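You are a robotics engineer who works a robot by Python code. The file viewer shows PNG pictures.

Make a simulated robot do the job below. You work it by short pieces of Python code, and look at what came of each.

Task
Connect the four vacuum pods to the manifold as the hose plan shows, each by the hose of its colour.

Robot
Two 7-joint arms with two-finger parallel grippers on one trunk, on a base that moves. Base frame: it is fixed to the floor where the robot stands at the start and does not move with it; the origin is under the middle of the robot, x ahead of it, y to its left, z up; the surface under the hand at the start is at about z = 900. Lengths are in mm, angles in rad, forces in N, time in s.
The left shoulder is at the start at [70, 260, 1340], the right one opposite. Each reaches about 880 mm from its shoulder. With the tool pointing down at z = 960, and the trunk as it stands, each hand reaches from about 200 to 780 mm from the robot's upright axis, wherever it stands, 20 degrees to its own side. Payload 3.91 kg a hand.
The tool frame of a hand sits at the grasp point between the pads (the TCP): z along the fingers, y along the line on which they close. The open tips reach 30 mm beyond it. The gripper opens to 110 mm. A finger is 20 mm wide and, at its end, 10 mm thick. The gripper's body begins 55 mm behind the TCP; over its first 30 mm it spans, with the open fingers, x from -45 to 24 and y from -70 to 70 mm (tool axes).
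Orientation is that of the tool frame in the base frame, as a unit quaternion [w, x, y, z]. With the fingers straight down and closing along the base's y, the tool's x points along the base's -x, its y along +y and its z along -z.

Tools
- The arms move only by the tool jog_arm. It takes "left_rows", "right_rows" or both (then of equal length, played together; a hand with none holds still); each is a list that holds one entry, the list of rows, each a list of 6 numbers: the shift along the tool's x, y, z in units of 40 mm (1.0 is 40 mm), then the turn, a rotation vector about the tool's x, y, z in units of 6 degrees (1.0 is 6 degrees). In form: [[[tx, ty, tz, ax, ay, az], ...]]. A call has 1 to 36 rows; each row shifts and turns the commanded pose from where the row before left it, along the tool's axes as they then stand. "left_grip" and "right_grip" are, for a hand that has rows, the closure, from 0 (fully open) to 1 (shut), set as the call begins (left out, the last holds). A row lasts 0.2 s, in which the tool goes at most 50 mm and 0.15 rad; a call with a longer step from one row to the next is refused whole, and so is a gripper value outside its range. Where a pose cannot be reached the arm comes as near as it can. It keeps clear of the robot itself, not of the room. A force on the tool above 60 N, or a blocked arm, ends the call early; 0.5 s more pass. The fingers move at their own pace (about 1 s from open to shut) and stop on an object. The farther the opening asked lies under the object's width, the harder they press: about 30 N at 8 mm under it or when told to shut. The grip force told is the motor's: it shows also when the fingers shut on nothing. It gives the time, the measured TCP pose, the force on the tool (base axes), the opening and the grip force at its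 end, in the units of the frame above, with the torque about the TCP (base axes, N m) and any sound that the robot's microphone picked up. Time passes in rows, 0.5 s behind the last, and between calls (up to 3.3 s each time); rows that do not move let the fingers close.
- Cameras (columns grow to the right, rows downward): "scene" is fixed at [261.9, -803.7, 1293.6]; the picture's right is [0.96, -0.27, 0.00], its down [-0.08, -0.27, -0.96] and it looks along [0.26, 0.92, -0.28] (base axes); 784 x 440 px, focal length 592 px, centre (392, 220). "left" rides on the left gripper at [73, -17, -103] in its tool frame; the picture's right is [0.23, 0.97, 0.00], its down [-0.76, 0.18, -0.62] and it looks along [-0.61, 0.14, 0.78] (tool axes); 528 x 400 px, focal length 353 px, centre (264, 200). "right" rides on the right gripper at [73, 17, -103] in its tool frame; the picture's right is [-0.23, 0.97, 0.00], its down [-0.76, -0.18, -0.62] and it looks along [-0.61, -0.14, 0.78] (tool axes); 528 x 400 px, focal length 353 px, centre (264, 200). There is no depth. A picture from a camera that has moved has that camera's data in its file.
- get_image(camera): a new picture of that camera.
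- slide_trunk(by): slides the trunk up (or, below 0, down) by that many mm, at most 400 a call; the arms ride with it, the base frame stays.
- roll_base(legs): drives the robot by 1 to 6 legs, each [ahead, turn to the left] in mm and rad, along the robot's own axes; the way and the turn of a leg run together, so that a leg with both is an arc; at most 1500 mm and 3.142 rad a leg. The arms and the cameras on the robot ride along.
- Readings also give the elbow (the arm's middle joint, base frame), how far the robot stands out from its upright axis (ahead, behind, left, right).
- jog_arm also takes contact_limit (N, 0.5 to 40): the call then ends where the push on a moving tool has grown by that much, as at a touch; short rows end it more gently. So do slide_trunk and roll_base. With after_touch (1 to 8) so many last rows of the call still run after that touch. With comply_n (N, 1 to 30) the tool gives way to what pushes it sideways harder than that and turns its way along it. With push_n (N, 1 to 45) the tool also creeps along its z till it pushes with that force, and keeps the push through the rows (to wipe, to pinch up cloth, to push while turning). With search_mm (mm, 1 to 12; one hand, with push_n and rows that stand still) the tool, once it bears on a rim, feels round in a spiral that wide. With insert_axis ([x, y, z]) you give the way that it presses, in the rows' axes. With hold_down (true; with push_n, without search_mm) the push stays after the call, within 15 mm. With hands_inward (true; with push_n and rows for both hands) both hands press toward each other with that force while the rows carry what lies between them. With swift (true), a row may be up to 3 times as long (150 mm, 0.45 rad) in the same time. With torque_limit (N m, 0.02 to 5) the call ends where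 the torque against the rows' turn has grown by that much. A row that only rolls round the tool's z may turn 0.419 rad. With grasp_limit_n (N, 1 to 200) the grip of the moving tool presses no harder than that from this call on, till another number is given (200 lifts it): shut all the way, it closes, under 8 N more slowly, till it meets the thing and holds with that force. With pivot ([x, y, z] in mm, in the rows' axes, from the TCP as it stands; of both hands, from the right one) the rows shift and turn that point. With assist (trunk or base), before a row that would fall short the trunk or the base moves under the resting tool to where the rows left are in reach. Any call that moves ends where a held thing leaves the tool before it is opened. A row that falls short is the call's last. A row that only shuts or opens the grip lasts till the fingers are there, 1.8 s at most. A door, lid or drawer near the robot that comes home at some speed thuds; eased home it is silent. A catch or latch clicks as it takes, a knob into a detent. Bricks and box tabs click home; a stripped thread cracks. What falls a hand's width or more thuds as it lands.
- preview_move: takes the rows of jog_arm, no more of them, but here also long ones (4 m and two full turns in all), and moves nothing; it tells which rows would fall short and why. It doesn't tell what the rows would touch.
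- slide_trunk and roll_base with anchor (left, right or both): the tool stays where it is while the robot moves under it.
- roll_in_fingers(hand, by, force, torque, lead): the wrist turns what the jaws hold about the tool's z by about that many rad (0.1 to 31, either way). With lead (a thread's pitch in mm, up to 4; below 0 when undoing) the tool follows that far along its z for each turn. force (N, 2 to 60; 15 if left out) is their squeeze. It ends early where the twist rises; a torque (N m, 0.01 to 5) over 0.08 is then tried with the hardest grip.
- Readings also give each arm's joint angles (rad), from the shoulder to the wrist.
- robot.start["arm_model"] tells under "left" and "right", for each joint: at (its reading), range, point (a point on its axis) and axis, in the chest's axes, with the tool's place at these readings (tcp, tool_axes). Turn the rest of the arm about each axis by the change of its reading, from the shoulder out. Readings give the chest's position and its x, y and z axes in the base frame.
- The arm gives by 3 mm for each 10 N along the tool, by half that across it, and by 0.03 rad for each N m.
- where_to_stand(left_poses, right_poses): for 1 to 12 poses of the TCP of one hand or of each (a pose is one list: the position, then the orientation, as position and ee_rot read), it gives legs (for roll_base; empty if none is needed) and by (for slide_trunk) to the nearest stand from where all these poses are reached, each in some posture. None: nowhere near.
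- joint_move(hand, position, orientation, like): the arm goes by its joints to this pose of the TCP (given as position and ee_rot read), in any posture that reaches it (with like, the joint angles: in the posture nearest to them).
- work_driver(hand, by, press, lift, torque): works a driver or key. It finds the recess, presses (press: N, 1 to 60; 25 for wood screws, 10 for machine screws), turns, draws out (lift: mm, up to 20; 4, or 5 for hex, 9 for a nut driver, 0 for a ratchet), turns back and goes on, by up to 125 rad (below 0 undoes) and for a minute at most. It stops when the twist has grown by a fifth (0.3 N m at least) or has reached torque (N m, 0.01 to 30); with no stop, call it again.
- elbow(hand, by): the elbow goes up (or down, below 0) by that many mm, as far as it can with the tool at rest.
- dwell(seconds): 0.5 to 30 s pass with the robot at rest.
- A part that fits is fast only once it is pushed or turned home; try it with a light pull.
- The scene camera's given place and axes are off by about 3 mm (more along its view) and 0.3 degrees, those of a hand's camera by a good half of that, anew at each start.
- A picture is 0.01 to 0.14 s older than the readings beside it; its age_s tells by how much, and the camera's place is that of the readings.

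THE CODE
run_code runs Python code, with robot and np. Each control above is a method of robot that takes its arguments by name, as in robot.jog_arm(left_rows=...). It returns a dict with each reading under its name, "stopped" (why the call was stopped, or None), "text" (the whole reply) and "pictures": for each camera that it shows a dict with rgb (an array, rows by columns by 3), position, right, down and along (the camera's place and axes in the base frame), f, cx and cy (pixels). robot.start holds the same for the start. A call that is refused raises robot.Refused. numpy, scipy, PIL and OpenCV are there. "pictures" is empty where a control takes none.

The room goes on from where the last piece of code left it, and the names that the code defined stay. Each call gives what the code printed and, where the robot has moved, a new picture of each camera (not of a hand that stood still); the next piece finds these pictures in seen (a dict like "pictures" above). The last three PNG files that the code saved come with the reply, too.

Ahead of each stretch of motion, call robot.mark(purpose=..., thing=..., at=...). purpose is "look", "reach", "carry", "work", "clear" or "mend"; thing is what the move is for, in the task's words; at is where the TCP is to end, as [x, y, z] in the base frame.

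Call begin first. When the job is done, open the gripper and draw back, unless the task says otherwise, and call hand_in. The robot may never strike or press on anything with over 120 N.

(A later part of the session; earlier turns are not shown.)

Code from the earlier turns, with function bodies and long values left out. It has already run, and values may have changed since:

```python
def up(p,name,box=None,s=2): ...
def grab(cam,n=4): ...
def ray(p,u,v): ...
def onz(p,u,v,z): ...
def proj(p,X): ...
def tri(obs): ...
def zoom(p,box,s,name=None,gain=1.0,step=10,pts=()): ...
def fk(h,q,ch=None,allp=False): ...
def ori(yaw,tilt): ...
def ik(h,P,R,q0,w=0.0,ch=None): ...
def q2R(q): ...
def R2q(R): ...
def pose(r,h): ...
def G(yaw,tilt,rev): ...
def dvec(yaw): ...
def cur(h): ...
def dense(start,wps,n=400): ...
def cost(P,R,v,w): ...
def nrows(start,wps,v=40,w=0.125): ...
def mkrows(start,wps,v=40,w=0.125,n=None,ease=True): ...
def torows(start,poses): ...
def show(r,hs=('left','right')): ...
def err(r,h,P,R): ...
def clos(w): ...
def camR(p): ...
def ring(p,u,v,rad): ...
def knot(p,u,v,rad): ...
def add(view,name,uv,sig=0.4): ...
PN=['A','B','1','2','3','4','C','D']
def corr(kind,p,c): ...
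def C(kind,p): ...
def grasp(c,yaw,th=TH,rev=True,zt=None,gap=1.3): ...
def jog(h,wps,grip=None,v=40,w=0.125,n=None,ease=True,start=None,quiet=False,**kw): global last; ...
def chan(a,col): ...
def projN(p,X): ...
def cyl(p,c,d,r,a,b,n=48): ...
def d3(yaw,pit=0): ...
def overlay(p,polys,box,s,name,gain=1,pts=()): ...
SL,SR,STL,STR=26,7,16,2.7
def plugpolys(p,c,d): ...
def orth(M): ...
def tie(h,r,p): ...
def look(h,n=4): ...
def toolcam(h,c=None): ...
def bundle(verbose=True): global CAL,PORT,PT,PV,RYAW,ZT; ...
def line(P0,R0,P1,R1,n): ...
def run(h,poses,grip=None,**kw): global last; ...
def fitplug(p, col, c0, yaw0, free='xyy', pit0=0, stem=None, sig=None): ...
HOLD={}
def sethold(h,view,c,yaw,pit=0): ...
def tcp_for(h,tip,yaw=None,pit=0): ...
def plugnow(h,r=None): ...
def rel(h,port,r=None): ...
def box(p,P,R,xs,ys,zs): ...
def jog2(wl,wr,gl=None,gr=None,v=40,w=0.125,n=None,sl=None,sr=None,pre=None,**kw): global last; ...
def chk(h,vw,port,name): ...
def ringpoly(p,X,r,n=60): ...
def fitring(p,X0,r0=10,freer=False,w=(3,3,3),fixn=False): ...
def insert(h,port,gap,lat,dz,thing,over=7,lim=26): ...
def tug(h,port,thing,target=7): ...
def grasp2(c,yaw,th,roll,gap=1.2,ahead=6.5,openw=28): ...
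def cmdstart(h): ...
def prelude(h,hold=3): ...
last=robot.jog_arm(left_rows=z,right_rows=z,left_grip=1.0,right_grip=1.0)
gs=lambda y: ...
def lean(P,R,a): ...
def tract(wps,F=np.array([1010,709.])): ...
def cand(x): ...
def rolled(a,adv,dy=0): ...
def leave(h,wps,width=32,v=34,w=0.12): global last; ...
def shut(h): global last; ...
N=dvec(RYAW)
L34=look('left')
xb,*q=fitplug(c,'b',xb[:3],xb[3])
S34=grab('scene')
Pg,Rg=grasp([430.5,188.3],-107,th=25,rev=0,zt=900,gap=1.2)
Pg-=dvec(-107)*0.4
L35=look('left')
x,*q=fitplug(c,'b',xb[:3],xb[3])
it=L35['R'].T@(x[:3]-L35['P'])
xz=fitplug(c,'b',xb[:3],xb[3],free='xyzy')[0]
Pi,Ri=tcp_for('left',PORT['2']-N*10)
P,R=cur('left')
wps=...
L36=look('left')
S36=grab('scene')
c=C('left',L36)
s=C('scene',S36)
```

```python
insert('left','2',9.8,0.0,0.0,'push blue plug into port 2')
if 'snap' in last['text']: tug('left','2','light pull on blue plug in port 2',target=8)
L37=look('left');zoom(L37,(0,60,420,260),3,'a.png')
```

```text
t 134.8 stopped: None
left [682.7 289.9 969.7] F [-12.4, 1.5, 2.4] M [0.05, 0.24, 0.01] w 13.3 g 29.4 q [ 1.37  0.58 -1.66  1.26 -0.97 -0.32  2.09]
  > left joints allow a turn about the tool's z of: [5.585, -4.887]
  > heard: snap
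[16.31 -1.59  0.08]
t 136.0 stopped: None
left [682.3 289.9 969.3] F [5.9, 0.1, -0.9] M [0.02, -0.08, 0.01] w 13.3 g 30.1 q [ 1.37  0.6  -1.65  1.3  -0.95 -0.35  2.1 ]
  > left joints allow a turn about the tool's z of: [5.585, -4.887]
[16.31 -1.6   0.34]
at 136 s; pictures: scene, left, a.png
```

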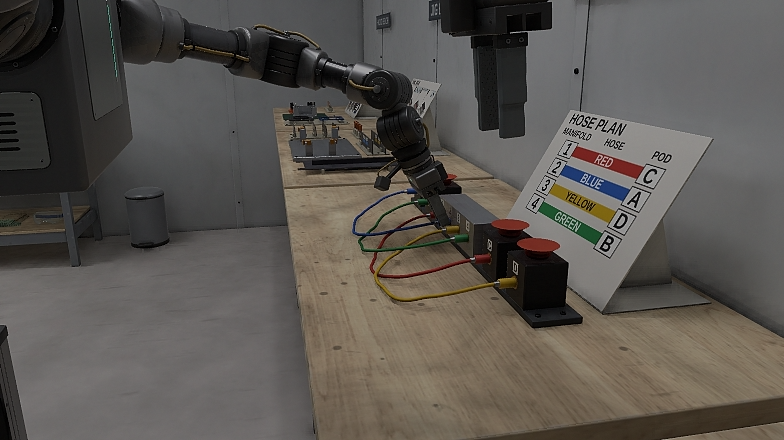

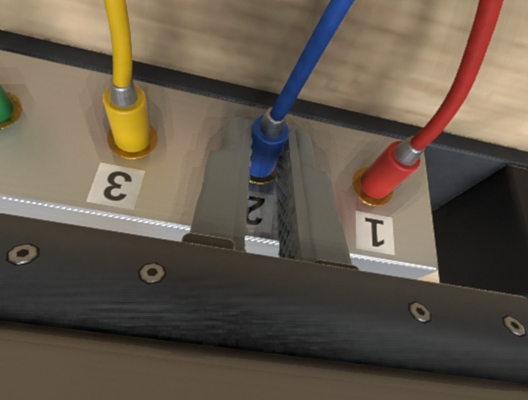

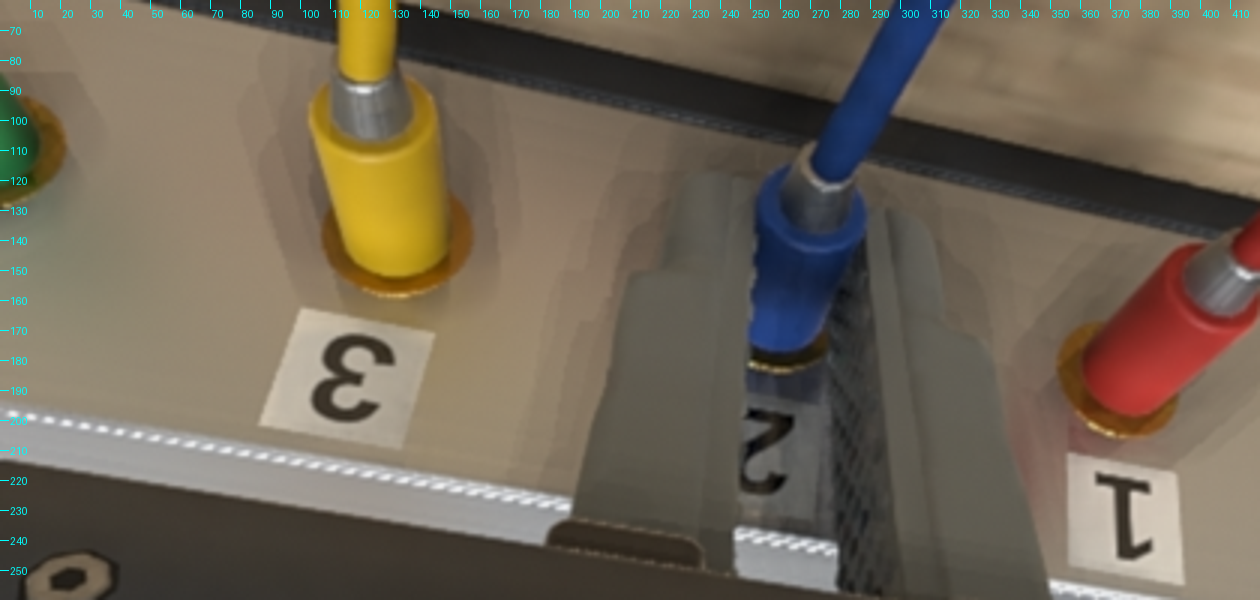

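```python
P,R=cur('left');E=np.array([520,330,1160.])
robot.mark(purpose='clear',thing='let go of the blue plug and draw back',at=[float(v) for v in E])
leave('left',[(P+[-16,1,34],R),(E,G(RYAW,12,0))],width=40)
S38=grab('scene');L38=look('left');s=C('scene',S38)
polys=[cyl(s,PORT[k]-N*13,N,SR,-13,13) for k in PN]
overlay(s,polys,(335,165,575,315),5,'a.png',gain=1.7)
zoom(S38,(520,105,720,265),5,'b.png',gain=1.4)
```

```text
t 139.1 stopped: None
left [ 520.5  331.2 1161.2] F [0.1, 0.0, 0.1] M [0.0, 0.04, 0.02] w 40.5 g 0.2 q [ 2.05  0.82 -2.    1.98 -1.28  0.09  2.62]
  > left joints allow a turn about the tool's z of: [5.585, -0.349]
13 rows; err [0.5 1.2 1.2] [0.02 0.28 0.11]
at 139 s; pictures: scene, left, a.png, b.png
```

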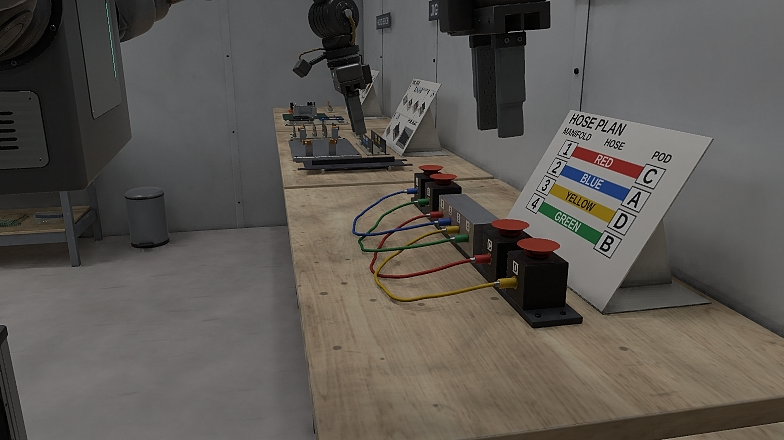

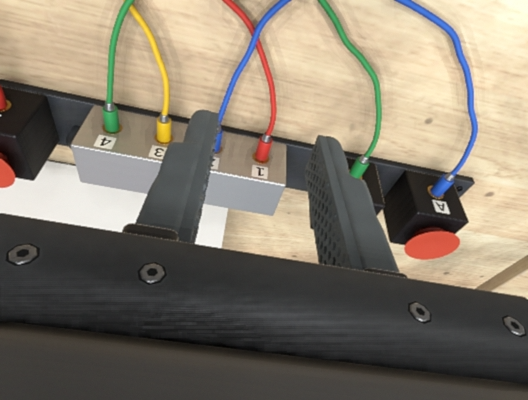

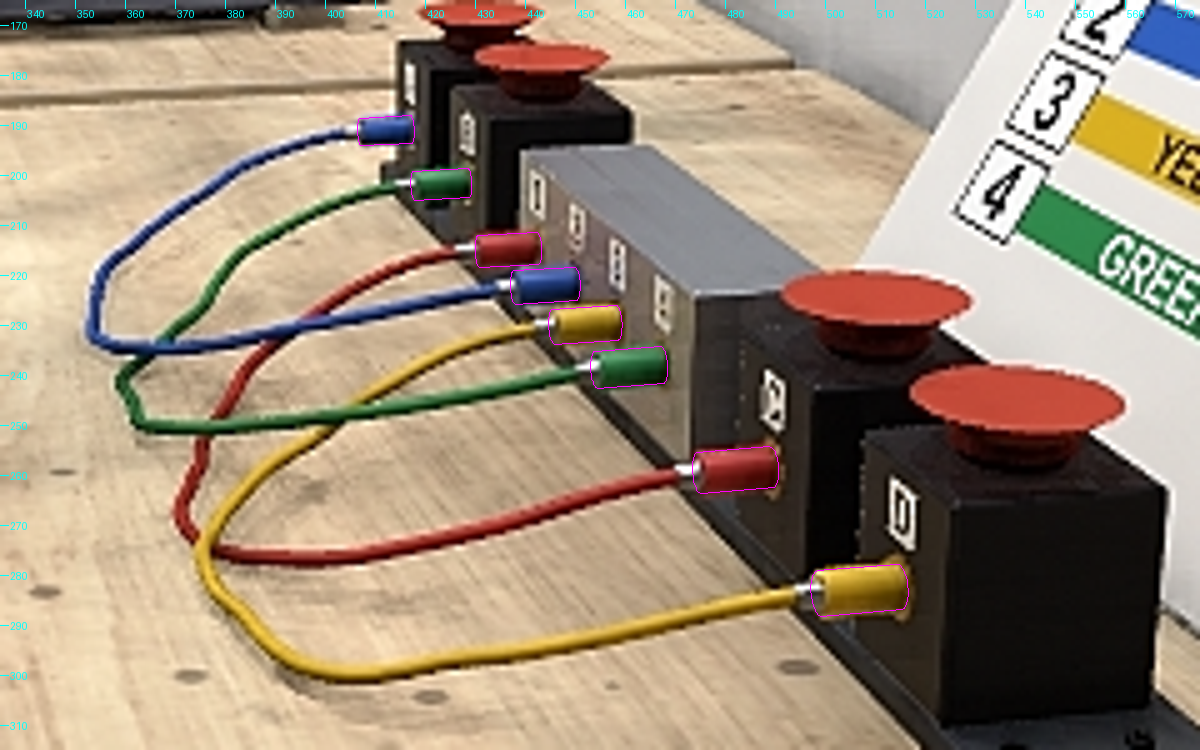

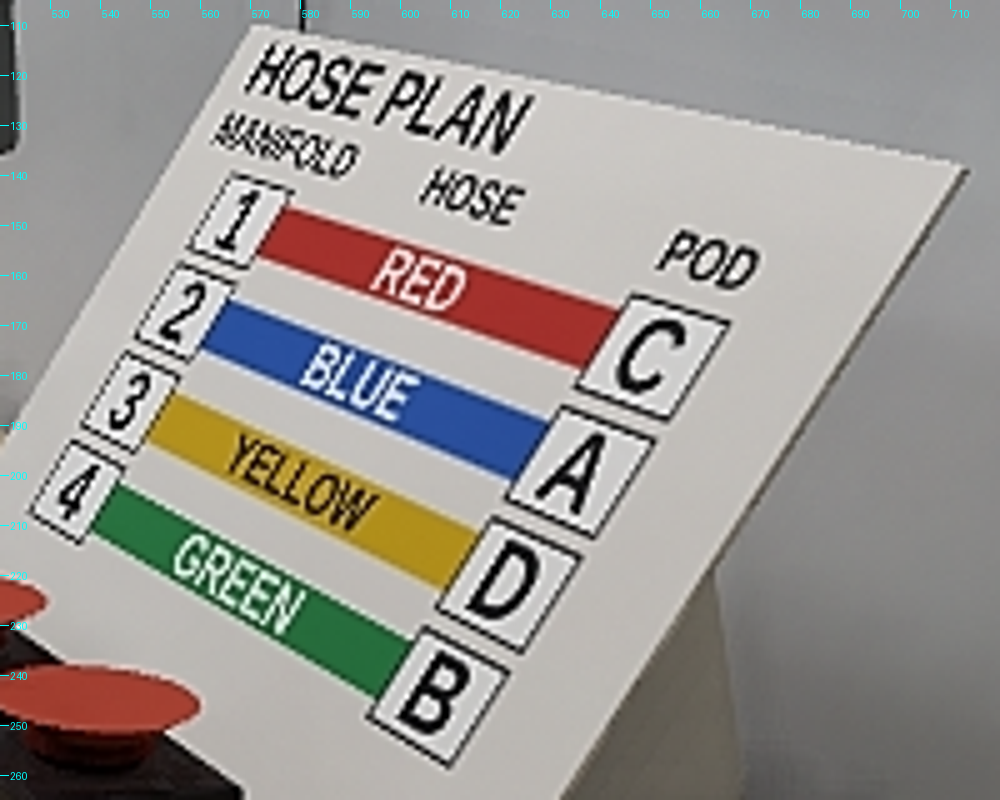

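Request:
hand_in()

```text
Handed in.
```

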